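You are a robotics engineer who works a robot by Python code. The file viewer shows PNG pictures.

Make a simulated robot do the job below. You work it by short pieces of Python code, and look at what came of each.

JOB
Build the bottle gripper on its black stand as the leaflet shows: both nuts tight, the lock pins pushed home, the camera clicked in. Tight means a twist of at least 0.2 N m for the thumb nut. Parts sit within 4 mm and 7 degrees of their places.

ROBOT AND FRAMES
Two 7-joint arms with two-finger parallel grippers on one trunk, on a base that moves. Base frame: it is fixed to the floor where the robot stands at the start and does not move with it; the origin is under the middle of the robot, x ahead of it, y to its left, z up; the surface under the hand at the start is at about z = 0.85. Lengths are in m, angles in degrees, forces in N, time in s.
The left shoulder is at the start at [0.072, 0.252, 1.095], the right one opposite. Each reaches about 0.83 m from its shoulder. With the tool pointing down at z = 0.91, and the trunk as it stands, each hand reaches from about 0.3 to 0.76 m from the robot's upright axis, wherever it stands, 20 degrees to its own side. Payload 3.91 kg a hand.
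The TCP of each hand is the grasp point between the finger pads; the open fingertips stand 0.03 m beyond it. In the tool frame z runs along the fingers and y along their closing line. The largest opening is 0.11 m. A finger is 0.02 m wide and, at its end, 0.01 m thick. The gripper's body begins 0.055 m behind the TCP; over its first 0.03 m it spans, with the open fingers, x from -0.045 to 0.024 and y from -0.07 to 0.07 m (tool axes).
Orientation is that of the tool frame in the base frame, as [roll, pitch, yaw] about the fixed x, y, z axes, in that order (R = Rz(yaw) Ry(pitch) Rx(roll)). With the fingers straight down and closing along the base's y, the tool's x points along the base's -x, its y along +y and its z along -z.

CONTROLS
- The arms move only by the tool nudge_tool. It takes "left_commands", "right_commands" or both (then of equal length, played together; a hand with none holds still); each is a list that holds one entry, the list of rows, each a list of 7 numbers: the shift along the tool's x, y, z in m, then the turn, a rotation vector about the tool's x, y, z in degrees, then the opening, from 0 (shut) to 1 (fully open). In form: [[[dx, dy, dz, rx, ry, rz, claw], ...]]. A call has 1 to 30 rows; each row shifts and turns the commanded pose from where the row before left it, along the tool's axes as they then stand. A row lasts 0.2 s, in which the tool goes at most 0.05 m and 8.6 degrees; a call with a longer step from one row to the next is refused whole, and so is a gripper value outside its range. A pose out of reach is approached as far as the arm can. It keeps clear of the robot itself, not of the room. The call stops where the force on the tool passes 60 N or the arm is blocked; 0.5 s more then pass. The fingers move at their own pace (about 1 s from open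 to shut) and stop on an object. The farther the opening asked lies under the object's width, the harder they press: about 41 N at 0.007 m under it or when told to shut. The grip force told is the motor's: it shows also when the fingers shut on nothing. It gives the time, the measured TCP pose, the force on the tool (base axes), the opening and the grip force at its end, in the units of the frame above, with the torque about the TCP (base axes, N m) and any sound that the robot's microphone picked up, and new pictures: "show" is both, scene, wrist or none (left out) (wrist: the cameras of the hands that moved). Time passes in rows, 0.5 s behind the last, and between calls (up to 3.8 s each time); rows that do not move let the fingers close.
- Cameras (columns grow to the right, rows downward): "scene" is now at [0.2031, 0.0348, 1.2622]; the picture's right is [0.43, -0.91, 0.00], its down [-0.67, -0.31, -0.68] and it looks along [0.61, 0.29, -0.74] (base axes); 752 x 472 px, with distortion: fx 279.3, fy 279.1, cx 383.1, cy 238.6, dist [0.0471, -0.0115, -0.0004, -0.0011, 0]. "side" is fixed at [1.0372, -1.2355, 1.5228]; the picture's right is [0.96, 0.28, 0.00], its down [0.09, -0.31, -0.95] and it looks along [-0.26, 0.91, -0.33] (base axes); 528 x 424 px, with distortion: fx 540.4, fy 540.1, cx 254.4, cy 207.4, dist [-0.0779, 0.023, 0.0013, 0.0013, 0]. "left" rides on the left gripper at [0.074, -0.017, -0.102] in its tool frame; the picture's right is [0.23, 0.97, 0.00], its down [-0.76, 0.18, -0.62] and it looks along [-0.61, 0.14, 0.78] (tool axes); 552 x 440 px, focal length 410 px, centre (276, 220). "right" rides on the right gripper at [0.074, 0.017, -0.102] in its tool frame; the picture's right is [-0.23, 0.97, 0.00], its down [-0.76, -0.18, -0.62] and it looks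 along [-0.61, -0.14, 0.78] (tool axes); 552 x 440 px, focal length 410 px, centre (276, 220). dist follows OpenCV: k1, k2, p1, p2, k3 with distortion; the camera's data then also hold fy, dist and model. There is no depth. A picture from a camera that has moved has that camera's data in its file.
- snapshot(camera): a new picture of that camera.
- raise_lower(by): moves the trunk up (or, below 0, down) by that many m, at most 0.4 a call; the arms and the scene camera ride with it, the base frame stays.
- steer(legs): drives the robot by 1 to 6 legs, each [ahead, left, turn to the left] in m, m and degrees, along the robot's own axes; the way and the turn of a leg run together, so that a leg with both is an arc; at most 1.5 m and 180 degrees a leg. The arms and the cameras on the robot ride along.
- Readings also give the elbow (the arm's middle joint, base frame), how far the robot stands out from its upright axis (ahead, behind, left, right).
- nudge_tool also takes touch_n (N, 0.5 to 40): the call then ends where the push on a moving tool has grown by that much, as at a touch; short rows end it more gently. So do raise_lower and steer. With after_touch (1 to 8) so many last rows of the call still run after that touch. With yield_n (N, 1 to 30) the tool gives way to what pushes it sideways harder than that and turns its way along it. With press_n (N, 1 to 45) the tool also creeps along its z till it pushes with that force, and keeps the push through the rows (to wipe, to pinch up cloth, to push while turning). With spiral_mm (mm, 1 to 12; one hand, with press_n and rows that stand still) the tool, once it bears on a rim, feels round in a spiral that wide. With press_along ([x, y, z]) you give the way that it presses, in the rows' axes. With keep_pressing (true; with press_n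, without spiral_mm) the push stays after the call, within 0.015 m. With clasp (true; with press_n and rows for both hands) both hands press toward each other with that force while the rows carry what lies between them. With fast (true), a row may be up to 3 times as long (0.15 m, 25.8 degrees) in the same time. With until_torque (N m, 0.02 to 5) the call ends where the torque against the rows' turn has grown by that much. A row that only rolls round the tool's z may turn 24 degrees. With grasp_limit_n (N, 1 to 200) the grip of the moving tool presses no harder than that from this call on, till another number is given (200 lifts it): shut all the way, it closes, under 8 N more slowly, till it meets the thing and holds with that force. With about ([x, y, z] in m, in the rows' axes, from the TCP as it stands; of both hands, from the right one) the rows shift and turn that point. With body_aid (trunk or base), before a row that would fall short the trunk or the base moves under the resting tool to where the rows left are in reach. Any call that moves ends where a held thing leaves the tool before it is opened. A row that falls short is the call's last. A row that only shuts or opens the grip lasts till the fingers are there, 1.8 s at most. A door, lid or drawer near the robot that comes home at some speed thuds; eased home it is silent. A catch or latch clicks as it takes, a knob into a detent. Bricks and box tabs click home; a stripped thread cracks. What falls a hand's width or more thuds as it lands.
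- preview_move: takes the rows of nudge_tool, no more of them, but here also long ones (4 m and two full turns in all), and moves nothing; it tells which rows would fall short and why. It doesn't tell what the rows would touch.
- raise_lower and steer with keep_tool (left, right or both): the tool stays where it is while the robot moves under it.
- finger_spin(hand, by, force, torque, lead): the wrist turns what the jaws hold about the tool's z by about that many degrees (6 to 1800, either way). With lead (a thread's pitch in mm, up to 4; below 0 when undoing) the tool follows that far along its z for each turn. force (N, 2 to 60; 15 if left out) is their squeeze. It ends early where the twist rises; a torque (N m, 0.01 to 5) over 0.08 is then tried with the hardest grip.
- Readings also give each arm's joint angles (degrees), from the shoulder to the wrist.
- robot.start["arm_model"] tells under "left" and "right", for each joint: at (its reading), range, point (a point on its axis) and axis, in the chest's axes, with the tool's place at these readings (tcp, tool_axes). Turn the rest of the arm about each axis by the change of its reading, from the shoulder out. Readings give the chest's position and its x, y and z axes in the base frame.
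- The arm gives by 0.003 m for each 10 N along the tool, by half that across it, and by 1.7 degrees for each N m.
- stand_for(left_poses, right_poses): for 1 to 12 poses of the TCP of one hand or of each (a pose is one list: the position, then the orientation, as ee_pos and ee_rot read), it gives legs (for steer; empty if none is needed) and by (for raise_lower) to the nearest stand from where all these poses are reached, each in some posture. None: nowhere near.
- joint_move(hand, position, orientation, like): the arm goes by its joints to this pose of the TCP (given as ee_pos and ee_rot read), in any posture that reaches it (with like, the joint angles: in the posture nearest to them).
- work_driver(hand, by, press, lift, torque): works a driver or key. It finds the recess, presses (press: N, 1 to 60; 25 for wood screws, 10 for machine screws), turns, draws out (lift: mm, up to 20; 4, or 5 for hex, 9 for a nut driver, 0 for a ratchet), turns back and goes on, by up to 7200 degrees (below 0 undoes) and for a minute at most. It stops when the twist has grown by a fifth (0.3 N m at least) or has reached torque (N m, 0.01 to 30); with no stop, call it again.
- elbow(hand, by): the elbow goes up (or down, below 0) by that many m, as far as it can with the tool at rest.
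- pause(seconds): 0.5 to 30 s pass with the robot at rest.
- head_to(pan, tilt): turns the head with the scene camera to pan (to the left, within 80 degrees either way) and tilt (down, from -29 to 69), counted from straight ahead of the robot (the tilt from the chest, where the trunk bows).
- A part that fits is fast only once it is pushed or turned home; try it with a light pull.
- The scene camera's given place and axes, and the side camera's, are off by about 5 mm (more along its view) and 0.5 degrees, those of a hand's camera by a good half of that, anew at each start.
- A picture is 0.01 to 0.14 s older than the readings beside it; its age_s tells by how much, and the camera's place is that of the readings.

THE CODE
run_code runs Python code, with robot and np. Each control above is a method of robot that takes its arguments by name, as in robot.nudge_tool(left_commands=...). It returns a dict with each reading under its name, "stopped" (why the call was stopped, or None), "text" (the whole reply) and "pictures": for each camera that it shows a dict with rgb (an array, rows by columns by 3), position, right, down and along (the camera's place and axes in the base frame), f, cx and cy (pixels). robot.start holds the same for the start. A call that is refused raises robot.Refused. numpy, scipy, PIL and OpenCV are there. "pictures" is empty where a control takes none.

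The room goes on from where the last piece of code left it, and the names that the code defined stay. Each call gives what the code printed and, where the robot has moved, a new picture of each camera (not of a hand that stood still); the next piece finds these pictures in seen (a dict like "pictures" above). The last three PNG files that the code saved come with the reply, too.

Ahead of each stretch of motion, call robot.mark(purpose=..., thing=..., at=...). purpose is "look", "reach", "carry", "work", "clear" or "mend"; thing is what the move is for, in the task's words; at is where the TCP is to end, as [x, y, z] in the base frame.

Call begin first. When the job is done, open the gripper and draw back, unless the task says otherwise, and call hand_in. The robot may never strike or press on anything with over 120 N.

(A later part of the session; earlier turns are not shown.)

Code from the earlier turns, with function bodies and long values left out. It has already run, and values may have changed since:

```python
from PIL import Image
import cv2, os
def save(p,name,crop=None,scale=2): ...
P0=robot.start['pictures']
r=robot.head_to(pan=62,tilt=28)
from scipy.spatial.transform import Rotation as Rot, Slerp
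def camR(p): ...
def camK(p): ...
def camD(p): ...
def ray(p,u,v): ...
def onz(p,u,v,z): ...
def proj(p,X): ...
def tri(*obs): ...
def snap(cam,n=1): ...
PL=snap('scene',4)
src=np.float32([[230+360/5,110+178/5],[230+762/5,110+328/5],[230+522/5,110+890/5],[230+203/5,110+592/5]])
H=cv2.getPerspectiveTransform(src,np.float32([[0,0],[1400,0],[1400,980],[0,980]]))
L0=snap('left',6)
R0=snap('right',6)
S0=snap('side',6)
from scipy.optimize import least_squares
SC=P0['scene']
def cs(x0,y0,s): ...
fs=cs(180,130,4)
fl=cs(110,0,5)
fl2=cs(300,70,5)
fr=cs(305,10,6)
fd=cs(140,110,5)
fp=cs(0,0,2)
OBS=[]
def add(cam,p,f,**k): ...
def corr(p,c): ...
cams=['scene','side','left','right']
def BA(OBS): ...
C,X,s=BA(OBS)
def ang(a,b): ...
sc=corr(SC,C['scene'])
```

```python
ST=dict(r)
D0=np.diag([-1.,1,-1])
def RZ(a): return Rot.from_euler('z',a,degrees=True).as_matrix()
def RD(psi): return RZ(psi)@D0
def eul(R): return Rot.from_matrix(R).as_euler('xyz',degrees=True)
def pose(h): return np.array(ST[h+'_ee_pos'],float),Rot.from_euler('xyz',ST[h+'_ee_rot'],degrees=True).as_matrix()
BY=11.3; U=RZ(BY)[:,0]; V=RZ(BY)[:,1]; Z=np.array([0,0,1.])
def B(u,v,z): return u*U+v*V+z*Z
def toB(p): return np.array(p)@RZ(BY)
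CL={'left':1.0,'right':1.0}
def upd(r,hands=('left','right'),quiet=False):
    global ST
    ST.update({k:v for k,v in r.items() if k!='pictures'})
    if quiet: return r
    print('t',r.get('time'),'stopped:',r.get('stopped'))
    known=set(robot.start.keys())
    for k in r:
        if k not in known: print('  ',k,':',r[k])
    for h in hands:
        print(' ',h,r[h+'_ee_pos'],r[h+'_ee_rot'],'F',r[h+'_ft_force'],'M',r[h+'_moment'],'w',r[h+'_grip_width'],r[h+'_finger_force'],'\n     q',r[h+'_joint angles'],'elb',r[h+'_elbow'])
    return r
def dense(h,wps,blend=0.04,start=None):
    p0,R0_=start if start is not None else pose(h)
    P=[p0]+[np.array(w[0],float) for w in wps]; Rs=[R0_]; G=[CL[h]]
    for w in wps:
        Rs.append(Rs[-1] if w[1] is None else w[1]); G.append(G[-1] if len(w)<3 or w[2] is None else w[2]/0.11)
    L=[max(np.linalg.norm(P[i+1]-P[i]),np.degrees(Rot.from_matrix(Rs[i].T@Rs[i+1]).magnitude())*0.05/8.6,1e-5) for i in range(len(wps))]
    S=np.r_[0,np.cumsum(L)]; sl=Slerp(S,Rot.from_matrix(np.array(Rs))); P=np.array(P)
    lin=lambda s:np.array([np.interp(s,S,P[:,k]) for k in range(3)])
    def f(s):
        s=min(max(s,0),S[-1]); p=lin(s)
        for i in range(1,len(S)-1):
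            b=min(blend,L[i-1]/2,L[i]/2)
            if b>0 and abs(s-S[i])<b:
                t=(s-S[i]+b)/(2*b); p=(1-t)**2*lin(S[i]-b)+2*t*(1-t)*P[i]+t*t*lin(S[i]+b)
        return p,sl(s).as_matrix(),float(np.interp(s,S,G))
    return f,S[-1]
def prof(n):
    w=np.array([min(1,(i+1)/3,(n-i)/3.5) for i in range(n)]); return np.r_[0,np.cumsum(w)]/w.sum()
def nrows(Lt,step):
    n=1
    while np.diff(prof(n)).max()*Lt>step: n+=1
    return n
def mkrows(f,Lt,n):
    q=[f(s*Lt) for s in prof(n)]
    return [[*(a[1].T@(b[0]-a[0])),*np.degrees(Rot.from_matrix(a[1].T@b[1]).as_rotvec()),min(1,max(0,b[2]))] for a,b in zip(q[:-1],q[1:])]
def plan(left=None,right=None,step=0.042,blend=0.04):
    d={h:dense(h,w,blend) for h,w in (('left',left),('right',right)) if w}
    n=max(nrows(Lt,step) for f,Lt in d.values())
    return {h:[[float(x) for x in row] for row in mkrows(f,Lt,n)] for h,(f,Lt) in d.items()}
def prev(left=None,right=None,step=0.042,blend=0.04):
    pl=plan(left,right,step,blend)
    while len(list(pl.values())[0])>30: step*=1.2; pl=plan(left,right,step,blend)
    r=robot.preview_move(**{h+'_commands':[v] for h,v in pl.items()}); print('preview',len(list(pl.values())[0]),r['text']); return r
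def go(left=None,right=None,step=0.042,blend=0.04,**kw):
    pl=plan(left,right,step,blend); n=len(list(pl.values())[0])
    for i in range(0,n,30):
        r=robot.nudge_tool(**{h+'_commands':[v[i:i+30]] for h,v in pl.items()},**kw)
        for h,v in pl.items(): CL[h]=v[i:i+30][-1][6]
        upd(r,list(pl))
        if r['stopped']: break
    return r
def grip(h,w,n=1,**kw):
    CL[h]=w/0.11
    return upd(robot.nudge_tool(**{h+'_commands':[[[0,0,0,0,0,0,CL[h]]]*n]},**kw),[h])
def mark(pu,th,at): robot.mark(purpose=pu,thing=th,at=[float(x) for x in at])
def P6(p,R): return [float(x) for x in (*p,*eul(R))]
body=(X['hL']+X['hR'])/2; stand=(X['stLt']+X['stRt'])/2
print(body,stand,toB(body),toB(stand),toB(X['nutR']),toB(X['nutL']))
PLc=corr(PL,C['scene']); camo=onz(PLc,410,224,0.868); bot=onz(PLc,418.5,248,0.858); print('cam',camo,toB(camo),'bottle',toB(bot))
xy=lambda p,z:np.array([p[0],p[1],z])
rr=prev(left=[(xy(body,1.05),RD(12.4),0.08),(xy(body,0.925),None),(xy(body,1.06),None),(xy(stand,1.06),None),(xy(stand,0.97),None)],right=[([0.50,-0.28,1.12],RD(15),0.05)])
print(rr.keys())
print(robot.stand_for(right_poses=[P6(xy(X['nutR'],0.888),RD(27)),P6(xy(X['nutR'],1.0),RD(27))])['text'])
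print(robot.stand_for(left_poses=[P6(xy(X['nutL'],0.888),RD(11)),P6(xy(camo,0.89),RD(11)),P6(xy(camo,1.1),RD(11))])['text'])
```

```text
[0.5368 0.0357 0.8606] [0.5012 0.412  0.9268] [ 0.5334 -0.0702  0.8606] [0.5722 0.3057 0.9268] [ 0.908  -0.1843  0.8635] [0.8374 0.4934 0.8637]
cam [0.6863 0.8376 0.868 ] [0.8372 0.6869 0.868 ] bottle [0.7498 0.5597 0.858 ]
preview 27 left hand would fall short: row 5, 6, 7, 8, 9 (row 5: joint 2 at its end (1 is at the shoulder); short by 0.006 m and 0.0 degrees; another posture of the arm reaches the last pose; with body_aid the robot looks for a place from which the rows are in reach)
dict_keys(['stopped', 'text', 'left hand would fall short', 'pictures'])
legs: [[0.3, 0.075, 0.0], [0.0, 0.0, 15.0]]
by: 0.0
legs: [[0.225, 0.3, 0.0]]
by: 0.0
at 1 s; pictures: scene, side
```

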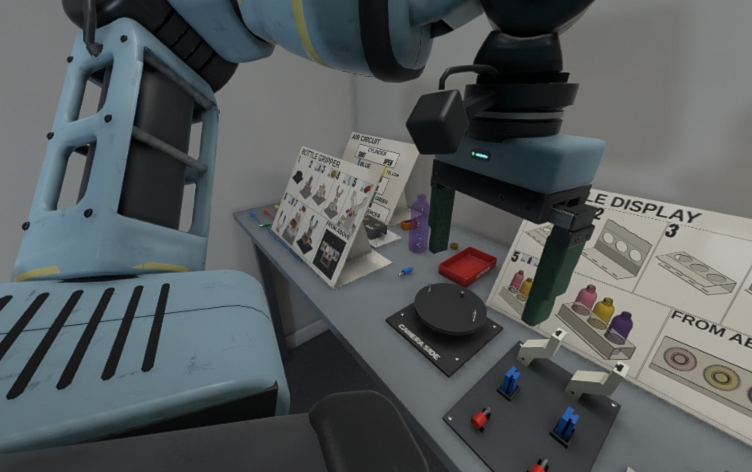

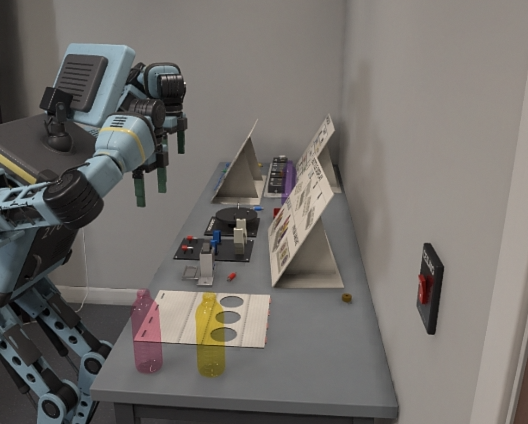

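```python
AM=robot.start['arm_model']
def chest(): return np.array(ST['chest position']),np.array(ST['chest axes']).T
def rodr(a,t):
    K=np.array([[0,-a[2],a[1]],[a[2],0,-a[0]],[-a[1],a[0],0]]); return np.eye(3)+np.sin(t)*K+(1-np.cos(t))*K@K
def fk(h,q,ch=None):
    m=AM[h]; cp,cR=ch or chest(); R=np.eye(3); t=np.zeros(3); pts=[]; axs=[]
    for i in range(7):
        a=np.array(m['axis'][i]); a=a/np.linalg.norm(a); p=np.array(m['point'][i])
        pts.append(cp+cR@(R@p+t)); axs.append(cR@R@a)
        Ri=rodr(a,np.radians(q[i]-m['at'][i])); t=t+R@(p-Ri@p); R=R@Ri
    return cp+cR@(R@np.array(m['tcp'])+t),cR@R@np.array(m['tool_axes']).T,np.array(pts),np.array(axs)
for h in('left','right'):
    p,R,pts,_=fk(h,ST[h+'_joint angles']); print(h,p,eul(R),'\n',pts)
def ik(h,p,R,q0,ch=None):
    lo,hi=np.array(AM[h]['range']).T; q=np.clip(np.array(q0,float),lo,hi)
    for it in range(60):
        a,b,pts,ax=fk(h,q,ch); e=np.r_[p-a,0.3*Rot.from_matrix(R@b.T).as_rotvec()]
        if np.linalg.norm(e)<2e-4: return q
        J=np.r_[np.cross(ax,a-pts).T,0.3*ax.T]
        dq=np.degrees(J.T@np.linalg.solve(J@J.T+1e-4*np.eye(6),e)); dq*=min(1,25/np.abs(dq).max())
        q=np.clip(q+dq,lo,hi)
    return None
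def sols(h,p,R,ch=None,n=60,show=8):
    lo,hi=np.array(AM[h]['range']).T; rng=np.random.default_rng(0); out=[]
    for i in range(n):
        q=ik(h,np.array(p),R,lo+rng.random(7)*(hi-lo),ch)
        if q is not None and all(np.abs(q-o).max()>12 for o in out): out.append(q)
    out.sort(key=lambda q:-np.minimum(q-lo,hi-q).min())
    for q in out[:show]: print('  ',q.round(0),'margin',np.minimum(q-lo,hi-q).min().round(0),'elbow(B)',toB(fk(h,q,ch)[2][3]).round(2))
    return out
for nm,p,R in [('pre',xy(body,1.02),RD(12.4)),('grasp',xy(body,.925),RD(12.4)),('stand',xy(stand,.97),RD(11.4)),('standhi',xy(stand,1.06),RD(11.4))]:
    print(nm); sols('left',p,R)
```

```text
left [0.3559 0.2442 1.1577] [179.9867   0.0772 179.9459] 
 [[0.0712 0.1818 1.0953]
 [0.0712 0.2518 1.0953]
 [0.0871 0.3225 1.1639]
 [0.1484 0.4724 1.3341]
 [0.2252 0.4072 1.3541]
 [0.3556 0.2442 1.3476]
 [0.3557 0.2442 1.2926]]
right [ 0.4286 -0.0537  1.1249] [-179.9942    0.0183  179.9671] 
 [[ 0.0712 -0.1822  1.0953]
 [ 0.0712 -0.2522  1.0953]
 [ 0.1642 -0.2822  1.1154]
 [ 0.3868 -0.3262  1.176 ]
 [ 0.4195 -0.2425  1.226 ]
 [ 0.4286 -0.0536  1.3148]
 [ 0.4286 -0.0536  1.2598]]
pre
   [ 143.   14. -103.   81.  113.  -87.   77.] margin 27.0 elbow(B) [0.43 0.22 1.22]
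   [ 155.    9. -121.   81.  -51.   75. -110.] margin 15.0 elbow(B) [0.4  0.2  1.27]
   [ 125.   13.  -77.   81.   93. -105.   81.] margin 10.0 elbow(B) [0.45 0.22 1.13]
   [121.  12. -70.  81. -93. 110. -99.] margin 5.0 elbow(B) [0.45 0.21 1.11]
   [ 116.   10.  -63.   81.   81. -115.   80.] margin 0.0 elbow(B) [0.45 0.2  1.08]
grasp
   [ 139.   12. -113.   85.  110.  -74.   78.] margin 31.0 elbow(B) [0.44 0.21 1.19]
   [116.  15. -81.  85.  85. -98.  81.] margin 17.0 elbow(B) [0.45 0.23 1.08]
   [ 151.    5. -131.   85.  -51.   61. -110.] margin 16.0 elbow(B) [0.41 0.18 1.25]
   [ 110.   14.  -72.   85. -102.  104.  -99.] margin 11.0 elbow(B) [0.45 0.22 1.05]
   [ 100.    9.  -58.   85.   65. -115.   77.] margin 0.0 elbow(B) [0.44 0.2  1.  ]
stand
   [ -29.  115.   61.   99.  -78.   87. -138.] margin 28.0 elbow(B) [0.32 0.49 1.17]
   [-17. 120.  44.  99. 108. -80.  40.] margin 27.0 elbow(B) [0.32 0.48 1.2 ]
   [ 153.   64. -122.   99.  103.  -86.   41.] margin 17.0 elbow(B) [0.32 0.49 1.17]
   [ -5. 130.  22.  99. 121. -68.  34.] margin 17.0 elbow(B) [0.32 0.45 1.26]
   [  -5.  130.   22.   99.  -59.   68. -146.] margin 17.0 elbow(B) [0.32 0.44 1.26]
   [ 161.   62. -133.   99.  -73.   82. -140.] margin 9.0 elbow(B) [0.32 0.48 1.2 ]
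   [ -1. 140.   9.  99. 133. -59.  26.] margin 7.0 elbow(B) [0.32 0.41 1.3 ]
   [  97.   62.  -47.   99.  -98.  113. -137.] margin 2.0 elbow(B) [0.34 0.48 1.04]
standhi
   [  -6.  124.   41.   93.  -63.   88. -144.] margin 23.0 elbow(B) [0.31 0.46 1.25]
   [   1.  131.   27.   93.  -55.   81. -148.] margin 16.0 elbow(B) [0.3  0.44 1.28]
   [ -24.  118.   68.   93.  -73.   99. -140.] margin 16.0 elbow(B) [0.32 0.48 1.19]
   [  2. 132.  26.  93. 126. -80.  31.] margin 15.0 elbow(B) [0.3  0.44 1.29]
   [ 153.   63. -108.   93.  105. -101.   41.] margin 14.0 elbow(B) [0.33 0.48 1.18]
   [ -33.  117.   81.   93.  103. -104.   42.] margin 11.0 elbow(B) [0.33 0.48 1.17]
   [ 161.   61. -120.   93.  -71.   96. -141.] margin 9.0 elbow(B) [0.32 0.48 1.21]
   [ 164.   60. -123.   93.  110.  -95.   39.] margin 6.0 elbow(B) [0.32 0.48 1.21]
at 1 s; pictures: none, as the robot has not moved
```

```python
q0=np.array(ST['left_joint angles']); q1=ik('left',xy(body,1.04),RD(12.4),[147,14,-108,81,115,-85,77]); print(q1)
for t in np.linspace(0,1,9):
    p,R,pts,_=fk('left',q0+(q1-q0)*t); print(toB(p),R[:,2],toB(pts[3]),toB(pts[5]))
for w in ([(xy(body,1.04),RD(12.4),0.08),(xy(body,.925),None)],[([0.50,0.22,1.12],RD(6)),(xy(body,1.04),RD(12.4),0.08),(xy(body,.925),None)]):
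    prev(left=w,right=[([0.55,-0.28,1.10],RD(15),0.05)])
save(S0,'a.png',(0,30,220,230),5)
save(S0,'b.png',(0,200,260,424),4)
sd=corr(S0,C['side'])
print('bottles',toB(onz(sd,148,368,.855)),toB(onz(sd,211,370,.855)))
for h in('left','right'): print((proj(sd,fk(h,ST[h+'_joint angles'])[2][[3,5]])-[0,30])*5)
```

```text
[ 146.8628   12.5034 -105.8494   79.5038  117.4137  -86.1235   74.7769]
[0.3968 0.1697 1.1577] [ 0.0013  0.0002 -1.    ] [0.2381 0.4342 1.3341] [0.3966 0.1697 1.3476]
[0.4308 0.2624 1.1721] [ 0.1291 -0.2375 -0.9628] [0.1914 0.5069 1.2726] [0.4156 0.3115 1.3549]
[0.4566 0.3232 1.1435] [ 0.211  -0.4709 -0.8566] [0.1817 0.5484 1.1864] [0.4348 0.4187 1.3062]
[0.4904 0.3235 1.0933] [ 0.2003 -0.6648 -0.7197] [0.2144 0.5532 1.1029] [0.4779 0.4548 1.23  ]
[0.527  0.2599 1.0526] [ 0.0869 -0.7812 -0.6182] [0.2798 0.5223 1.049 ] [0.5399 0.4087 1.17  ]
[0.547  0.1555 1.0358] [-0.0834 -0.7829 -0.6166] [0.3558 0.4627 1.041 ] [0.5917 0.2982 1.1529]
[0.5417 0.047  1.0336] [-0.2141 -0.6452 -0.7335] [0.4165 0.3848 1.0803] [0.6056 0.1592 1.1729]
[ 0.5277 -0.0332  1.0323] [-0.2005 -0.3705 -0.907 ] [0.4414 0.2999 1.153 ] [0.5788 0.0283 1.2045]
[ 0.5334 -0.0702  1.04  ] [ 0. -0. -1.] [0.4214 0.2173 1.2369] [ 0.5334 -0.0702  1.2299]
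preview 13 left hand would fall short: row 6, 7, 8, 9 (row 6: joint 2 at its end (1 is at the shoulder); short by 0.029 m and 1.0 degrees; another posture of the arm reaches the last pose; with body_aid the robot looks for a place from which the rows are in reach)
preview 14 left hand would fall short: row 7, 8, 9, 10 (row 7: joint 2 at its end (1 is at the shoulder); short by 0.026 m and 1.0 degrees; another posture of the arm reaches the last pose; with body_aid the robot looks for a place from which the rows are in reach)
bottles [ 0.4796 -0.5037  0.855 ] [ 0.6098 -0.4988  0.855 ]
[[715.5777 258.2306]
 [851.9371 281.687 ]]
[[369.4622 856.6774]
 [736.9199 421.3954]]
at 1 s; pictures: scene, side, a.png, b.png
```

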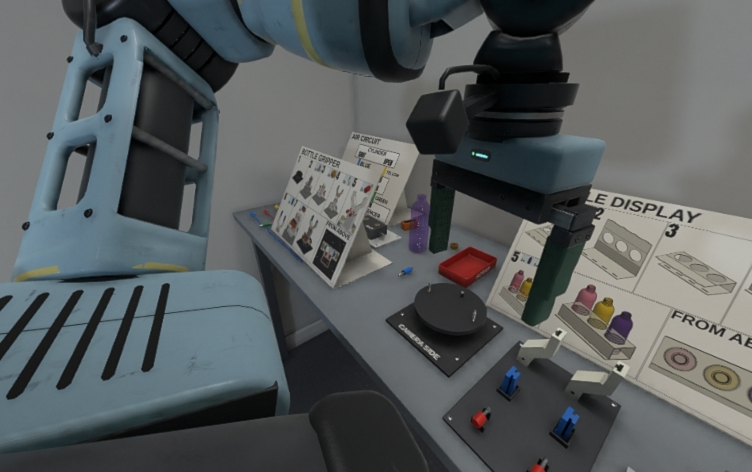

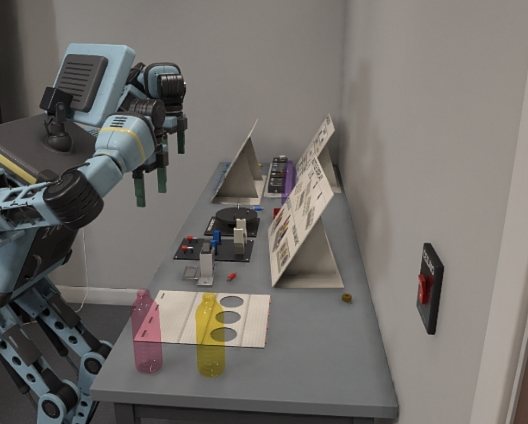

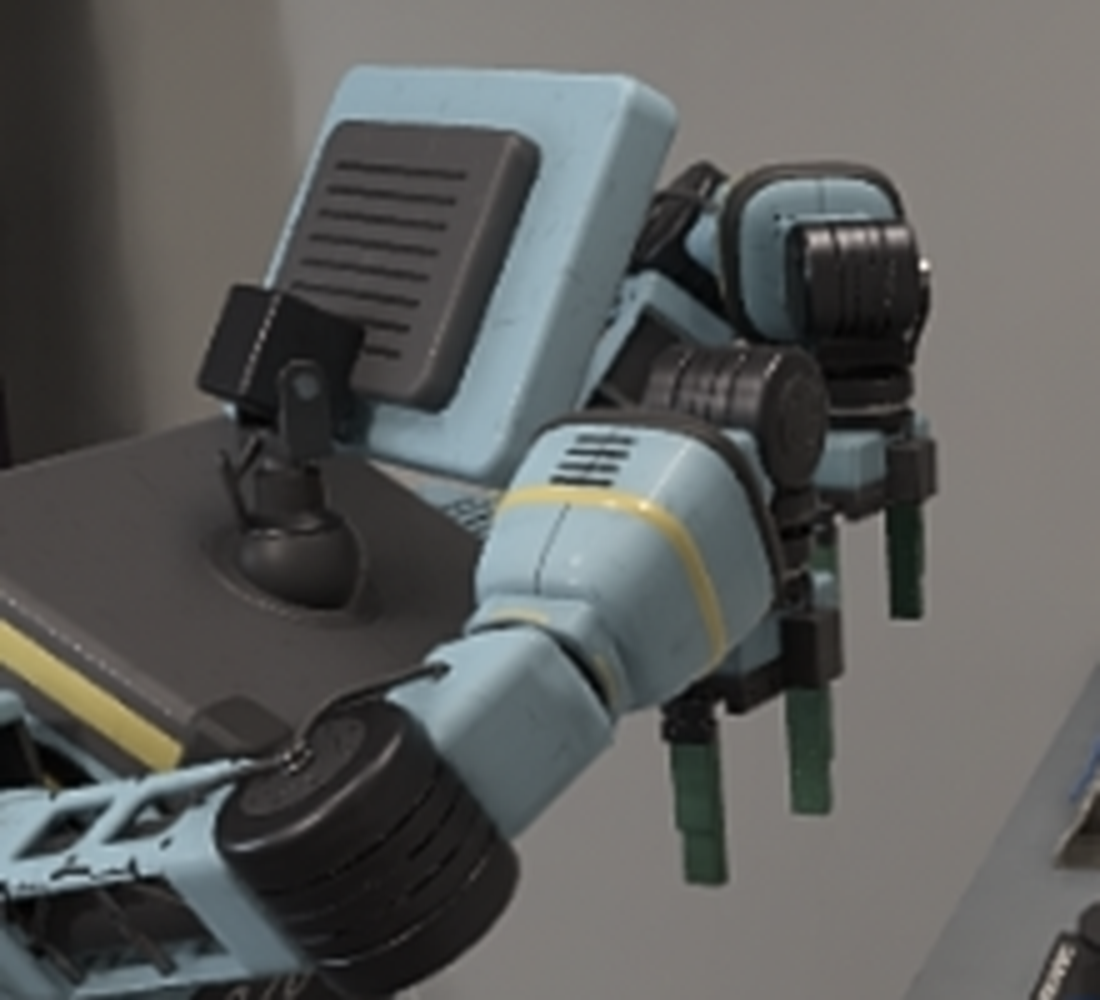

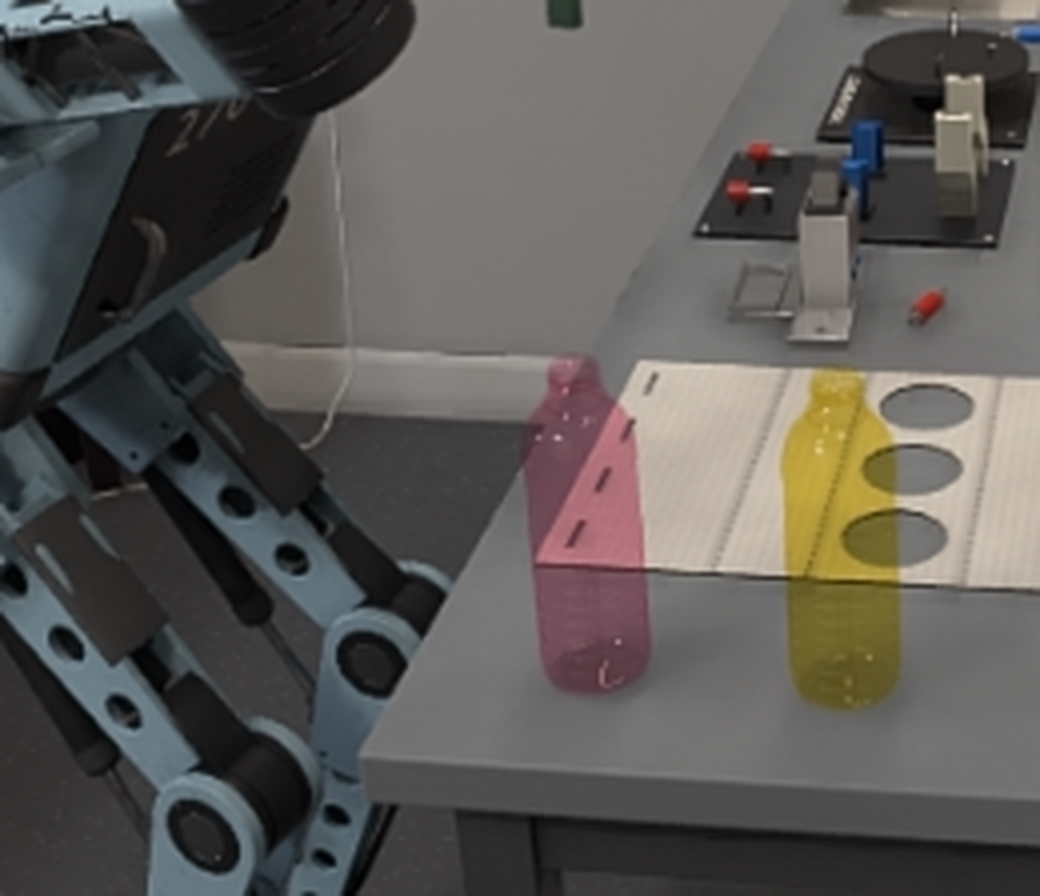

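```python
mark('reach','thumb nut',[0.55,-0.28,1.10])
go(right=[([0.55,-0.28,1.10],RD(15),0.05)])
mark('reach','gripper body',xy(body,1.04))
r=upd(robot.head_to(pan=22,tilt=45),quiet=True); SC1=r['pictures']['scene']
r=upd(robot.joint_move(hand='left',position=xy(body,1.04).tolist(),orientation=eul(RD(12.4)).tolist(),like=q1.tolist()))
print(r['text'])
```

```text
t 3.8 stopped: None
   right joints allow a turn about the tool's z of : [330.0, -20.0]
  right [0.5484, -0.2815, 1.1008] [180.0, 0.0, -165.1] F [0.1, -0.1, -0.5] M [0.0, 0.02, -0.03] w 0.0501 0.0 
     q [142.4, 43.3, -90.1, 84.1, -75.1, 106.7, -152.0] elb [0.3179, -0.4608, 1.1955]
Traceback (most recent call last):
  File "code9", line 6, in <module>
    r=upd(robot.joint_move(hand='left',position=xy(body,1.04).tolist(),orientation=eul(RD(12.4)).tolist(),like=q1.tolist()))
          ~~~~~~~~~~~~~~~~^^^^^^^^^^^^^^^^^^^^^^^^^^^^^^^^^^^^^^^^^^^^^^^^^^^^^^^^^^^^^^^^^^^^^^^^^^^^^^^^^^^^^^^^^^^^^^^^^
Refused: it found no way there; nothing moved
at 5 s; pictures: scene, right, side
```

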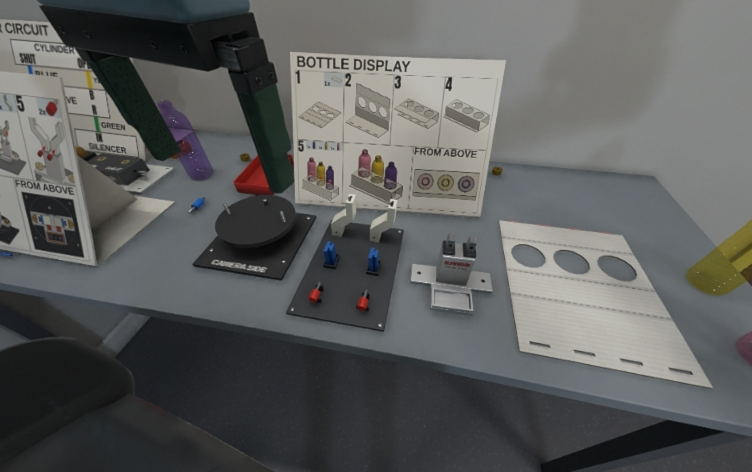

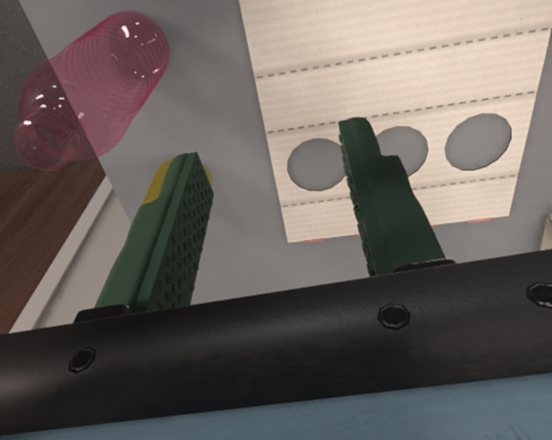

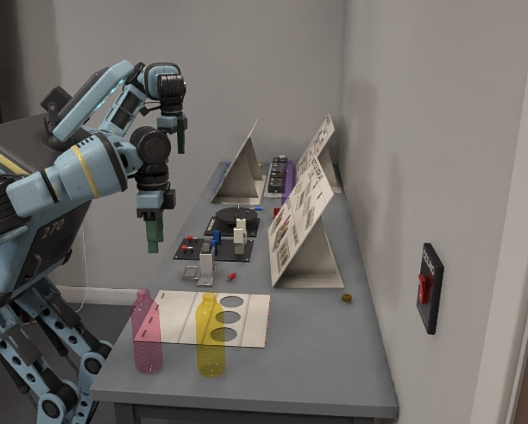

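```python
done=False
for p in [xy(body,1.07),xy(body,1.10),np.array([0.52,0.10,1.11]),np.array([0.50,0.16,1.12]),np.array([0.48,0.22,1.13])]:
    for seed in ([147,14,-108,81,115,-85,77],[135,20,-90,85,105,-100,75]):
        q1=ik('left',p,RD(12.4),seed)
        if q1 is None: continue
        try:
            mark('reach','gripper body',p)
            r=upd(robot.joint_move(hand='left',position=p.tolist(),orientation=eul(RD(12.4)).tolist(),like=q1.tolist())); done=True; break
        except robot.Refused as e: print(p,q1,e)
    if done: break
print(r['text'])
```

```text
[0.5368 0.0357 1.07  ] [ 148.9833   11.8871 -104.5219   76.6998  119.2531  -89.3699   73.389 ] it found no way there; nothing moved
[0.5368 0.0357 1.07  ] [138.1342  13.0377 -87.7768  76.7063 105.8679 -99.9833  77.8064] it found no way there; nothing moved
[0.5368 0.0357 1.1   ] [ 151.0746   11.0048 -103.3145   73.4004  120.9313  -92.6882   71.9204] it found no way there; nothing moved
[0.5368 0.0357 1.1   ] [ 140.6587   11.8744  -86.5891   73.3633  107.4823 -102.7699   76.4654] it found no way there; nothing moved
[0.52 0.1  1.11] [ 153.9208   21.9058 -103.9091   83.8703  120.9561  -93.2809   71.3799] it found no way there; nothing moved
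[0.52 0.1  1.11] [ 141.7542   22.8813  -85.7501   83.9068  109.0198 -104.3011   76.5856] it found no way there; nothing moved
[0.5  0.16 1.12] [ 156.9428   31.8355 -104.6412   91.8454  120.9792  -95.0209   69.7246] it found no way there; nothing moved
[0.5  0.16 1.12] [ 143.0829   32.816   -84.872    91.8437  110.6112 -106.4095   75.3116] it found no way there; nothing moved
[0.48 0.22 1.13] [ 160.0519   41.3151 -105.4864   97.3778  120.645   -98.076    66.5552] it found no way there; nothing moved
t 10.7 stopped: None
  left [0.4801, 0.2203, 1.1299] [180.0, 0.1, -167.6] F [0.3, 0.3, 1.0] M [0.02, 0.01, -0.03] w 0.1099 0.2 
     q [141.6, 42.1, -79.9, 97.6, 110.2, -111.4, 73.2] elb [0.3175, 0.453, 1.1977]
  right [0.5484, -0.2817, 1.1007] [180.0, 0.0, -165.1] F [-0.9, -0.9, -0.9] M [0.01, -0.02, 0.0] w 0.0501 0.0 
     q [143.1, 43.3, -91.0, 84.0, -74.6, 106.3, -152.2] elb [0.3137, -0.4585, 1.1979]
time: 10.7
left_ee_pos: [0.4801, 0.2203, 1.1299]
left_ee_rot: [180.0, 0.1, -167.6]
left_ft_force: [0.3, 0.3, 1.0]
left_moment: [0.02, 0.01, -0.03]
left_grip_width: 0.1099
left_finger_force: 0.2
left_joint angles: [141.6, 42.1, -79.9, 97.6, 110.2, -111.4, 73.2]
left_elbow: [0.3175, 0.453, 1.1977]
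right_ee_pos: [0.5484, -0.2817, 1.1007]
right_ee_rot: [180.0, 0.0, -165.1]
right_ft_force: [-0.9, -0.9, -0.9]
right_moment: [0.01, -0.02, 0.0]
right_grip_width: 0.0501
right_finger_force: 0.0
right_joint angles: [143.1, 43.3, -91.0, 84.0, -74.6, 106.3, -152.2]
right_elbow: [0.3137, -0.4585, 1.1979]
trunk travel left (down, up): [-0.359, 0.155]
robot x, y, heading: [0.0022, -0.0026, -0.1]
stands out: [0.6, 0.304, 0.525, 0.527]
chest position: [0.0537, -0.0004, 1.1045]
chest axes: [[0.865, 0.0, -0.5017], [0.0, 1.0, 0.0], [0.5017, 0.0, 0.865]]
head pan, tilt: [22.0, 45.1]
at 11 s; pictures: scene, left, side
```

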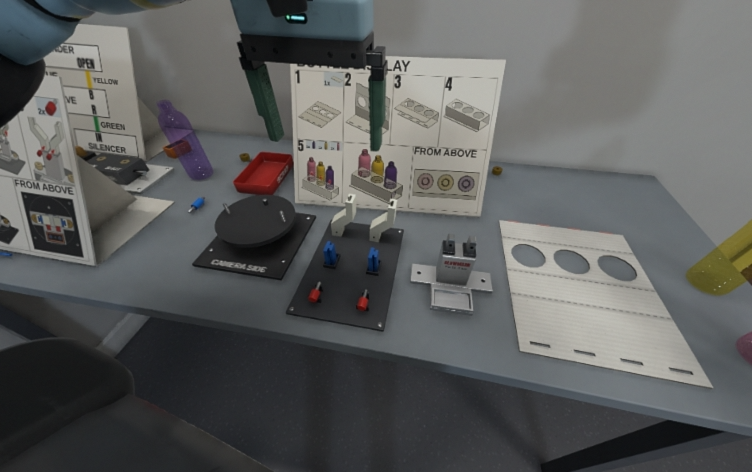

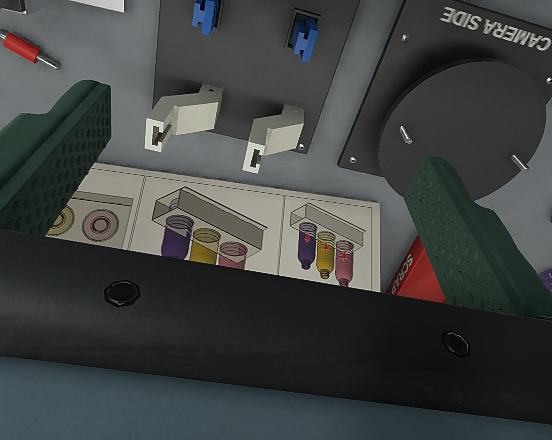

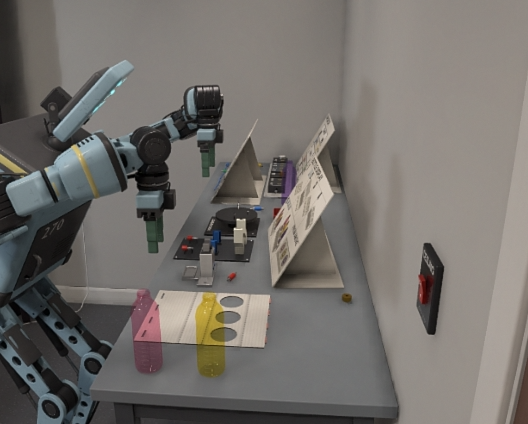

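```python
def snap(cam,n=4):
    ps=[robot.snapshot(camera=cam)['pictures'][cam] for i in range(n)]
    p=dict(ps[0]); p['rgb']=np.mean([q['rgb'].astype(float) for q in ps],0).round().astype(np.uint8); p['cam']=cam
    if cam in('left','right'): p['tool']=pose(cam)
    return p
L1=snap('left'); SC1=snap('scene')
save(L1,'a.png',(330,0,552,200),6)
rr=prev(left=[(xy(body,1.03),RD(12.4),0.08),(xy(body,0.925),None),(xy(body,1.06),None),(xy(stand,1.06),None),(xy(stand,0.97),None)])
mark('reach','gripper body',xy(body,1.0))
go(left=[(xy(body,1.04),RD(12.4),0.08),(xy(body,1.0),None)])
L2=snap('left'); save(L2,'b.png',(100,0,450,260),4)
save(L1,'c.png',(130,0,350,190),6)
```

```text
preview 25 every row is in reach
t 12.9 stopped: None
   left joints allow a turn about the tool's z of : [250.0, -90.0]
  left [0.536, 0.035, 0.9999] [179.8, -0.1, -167.7] F [0.0, 0.0, -0.5] M [-0.02, 0.03, -0.06] w 0.0799 0.1 
     q [132.4, 14.7, -91.1, 82.3, 101.6, -93.8, 80.3] elb [0.3928, 0.3048, 1.164]
at 13 s; pictures: scene, left, side, a.png, b.png, c.png
```

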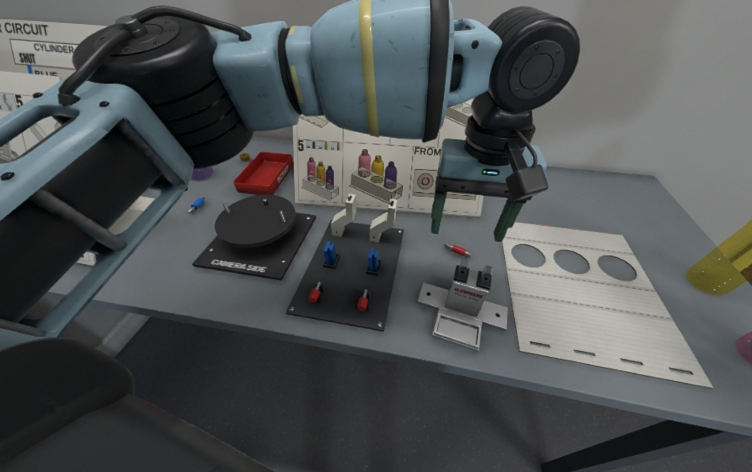

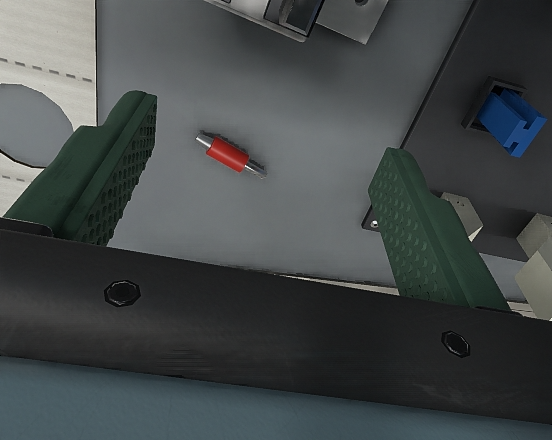

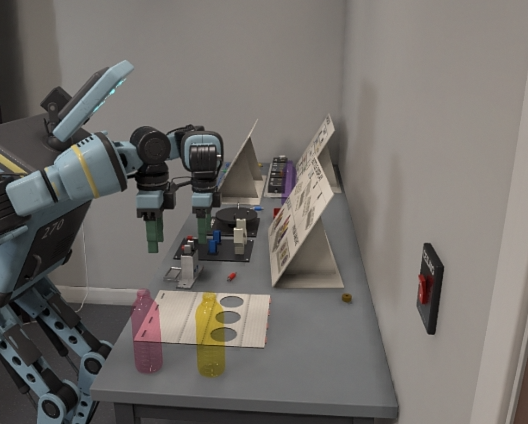

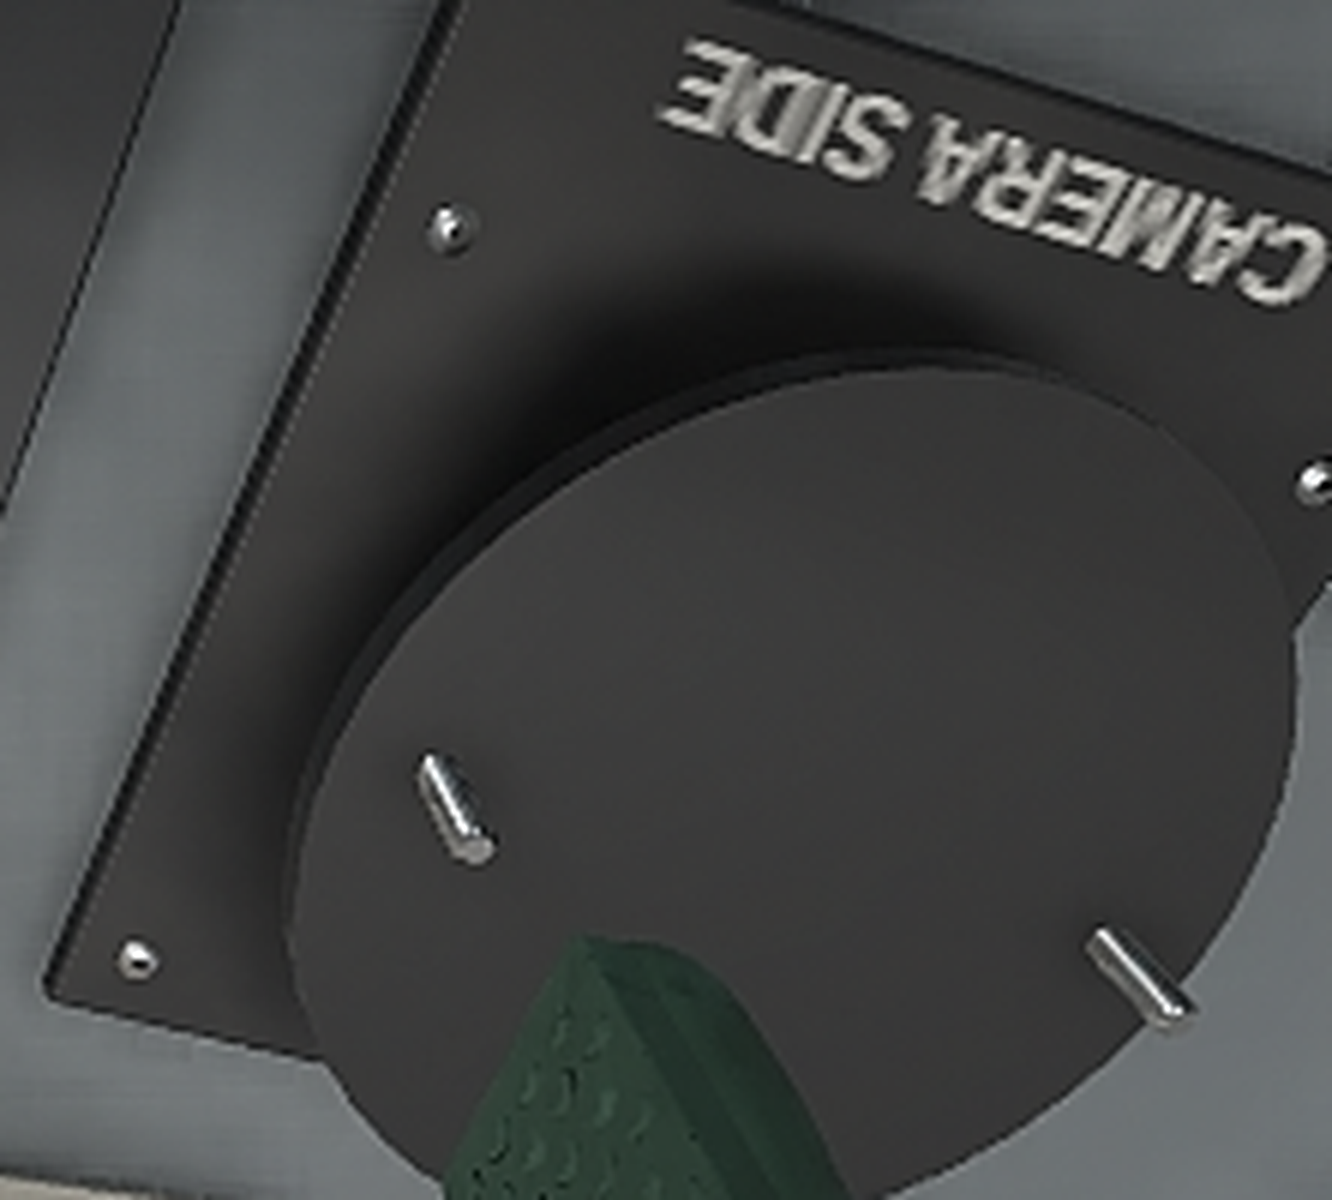

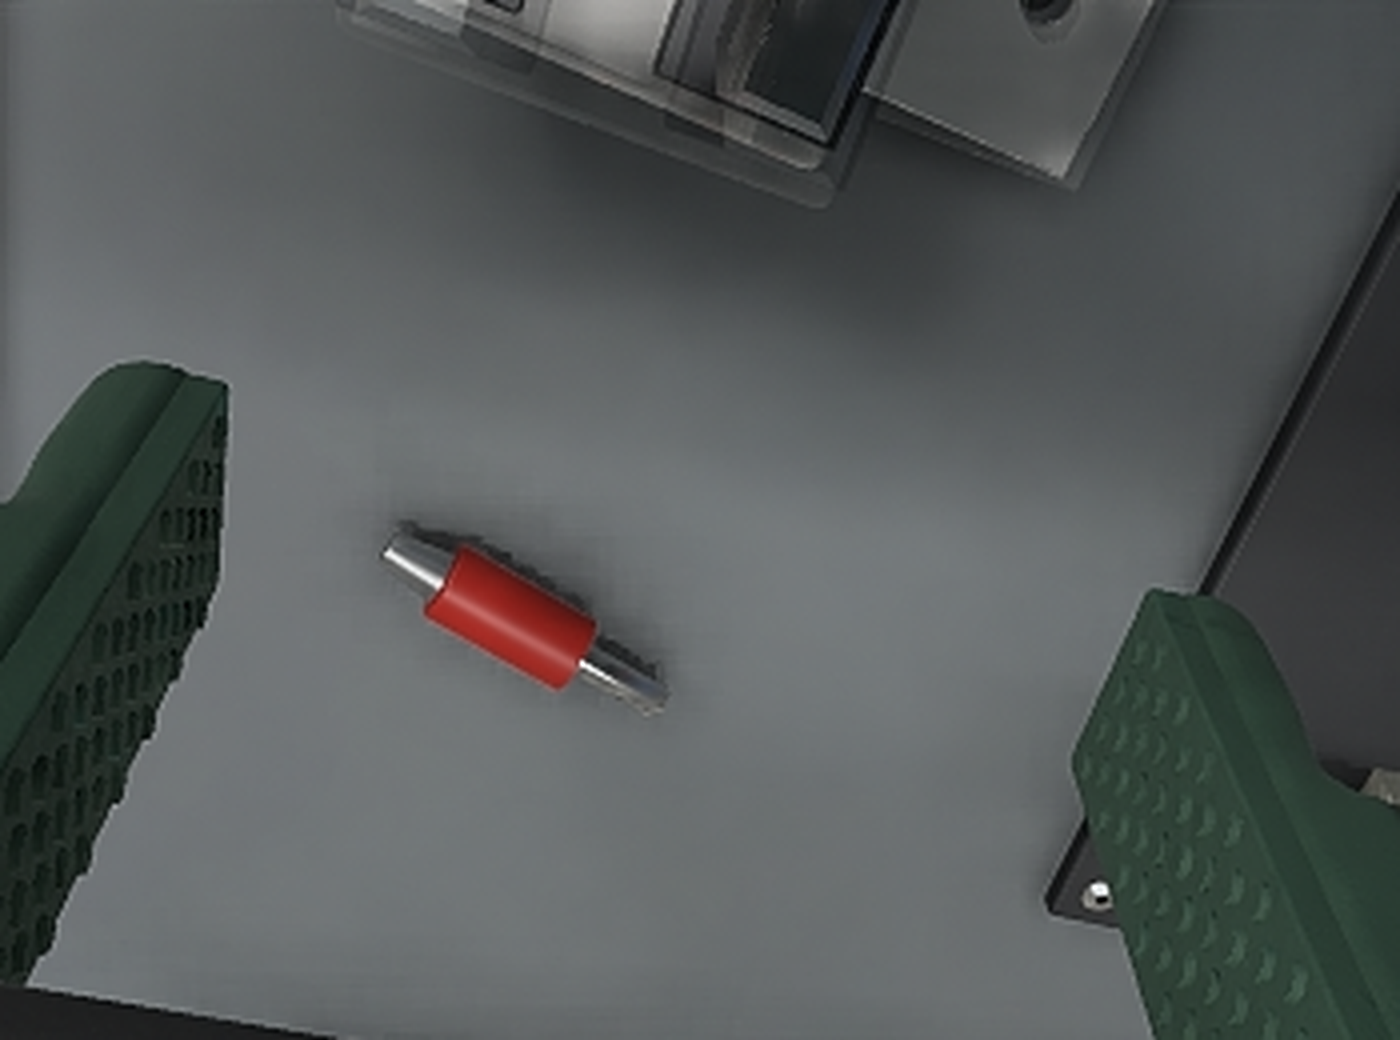

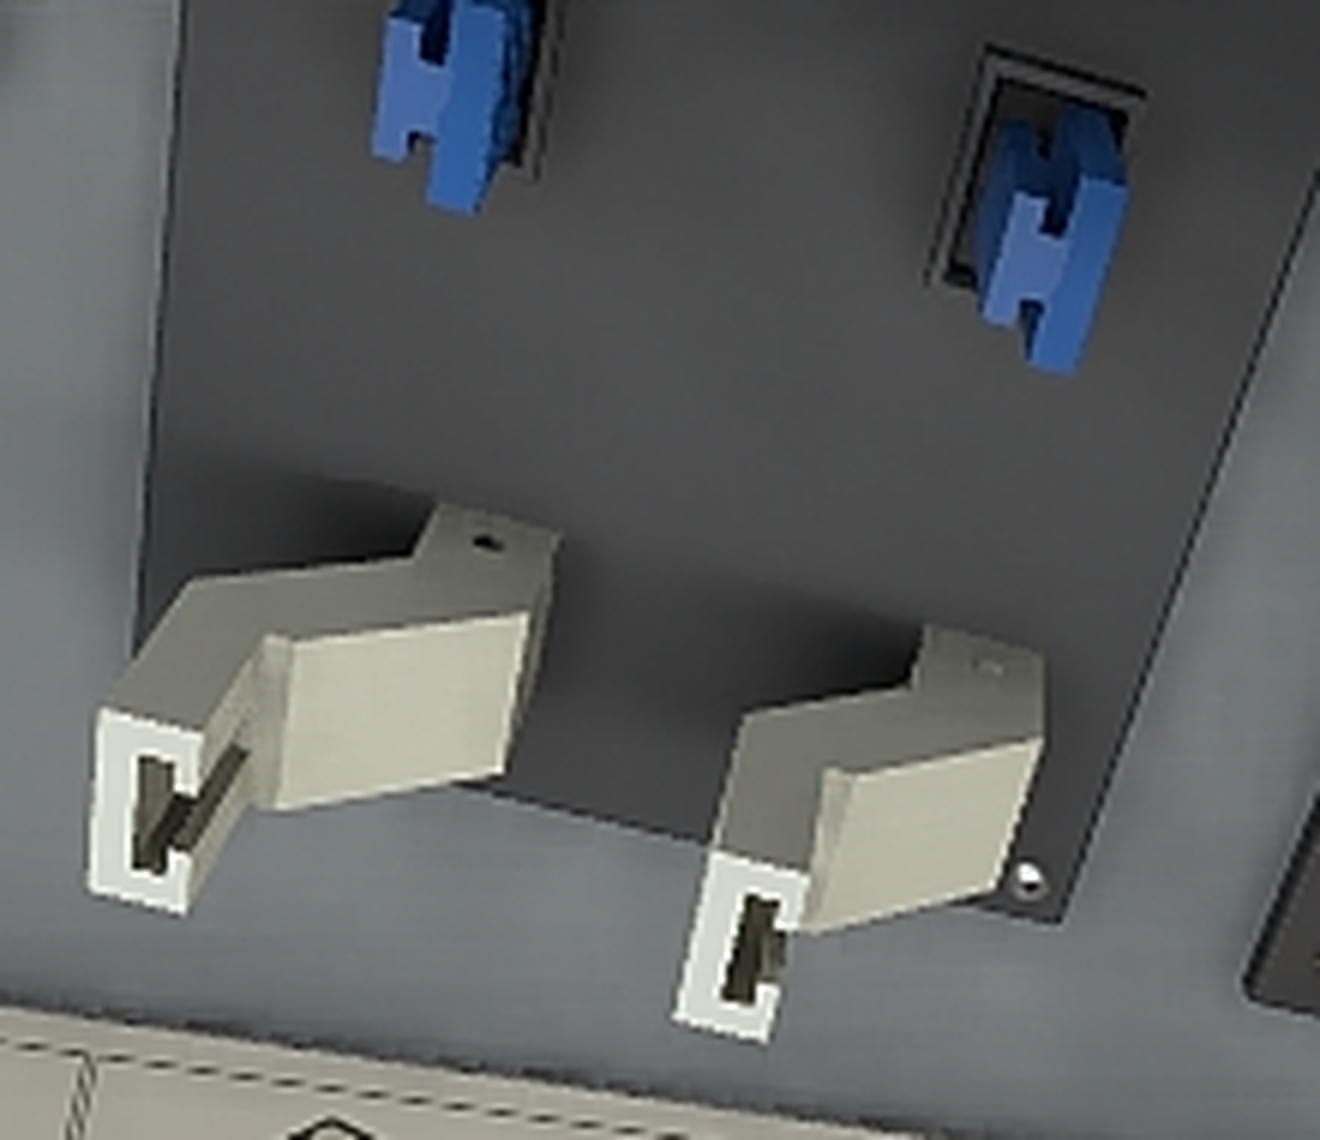

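```python
L2=snap('left'); SC2=snap('scene'); S2=snap('side')
save(SC2,'a.png',(400,240,530,360),9)
save(S2,'b.png',(150,225,250,305),10)
save(L2,'c.png',(170,0,420,80),5)
```

```text
at 13 s; pictures: a.png, b.png, c.png
```

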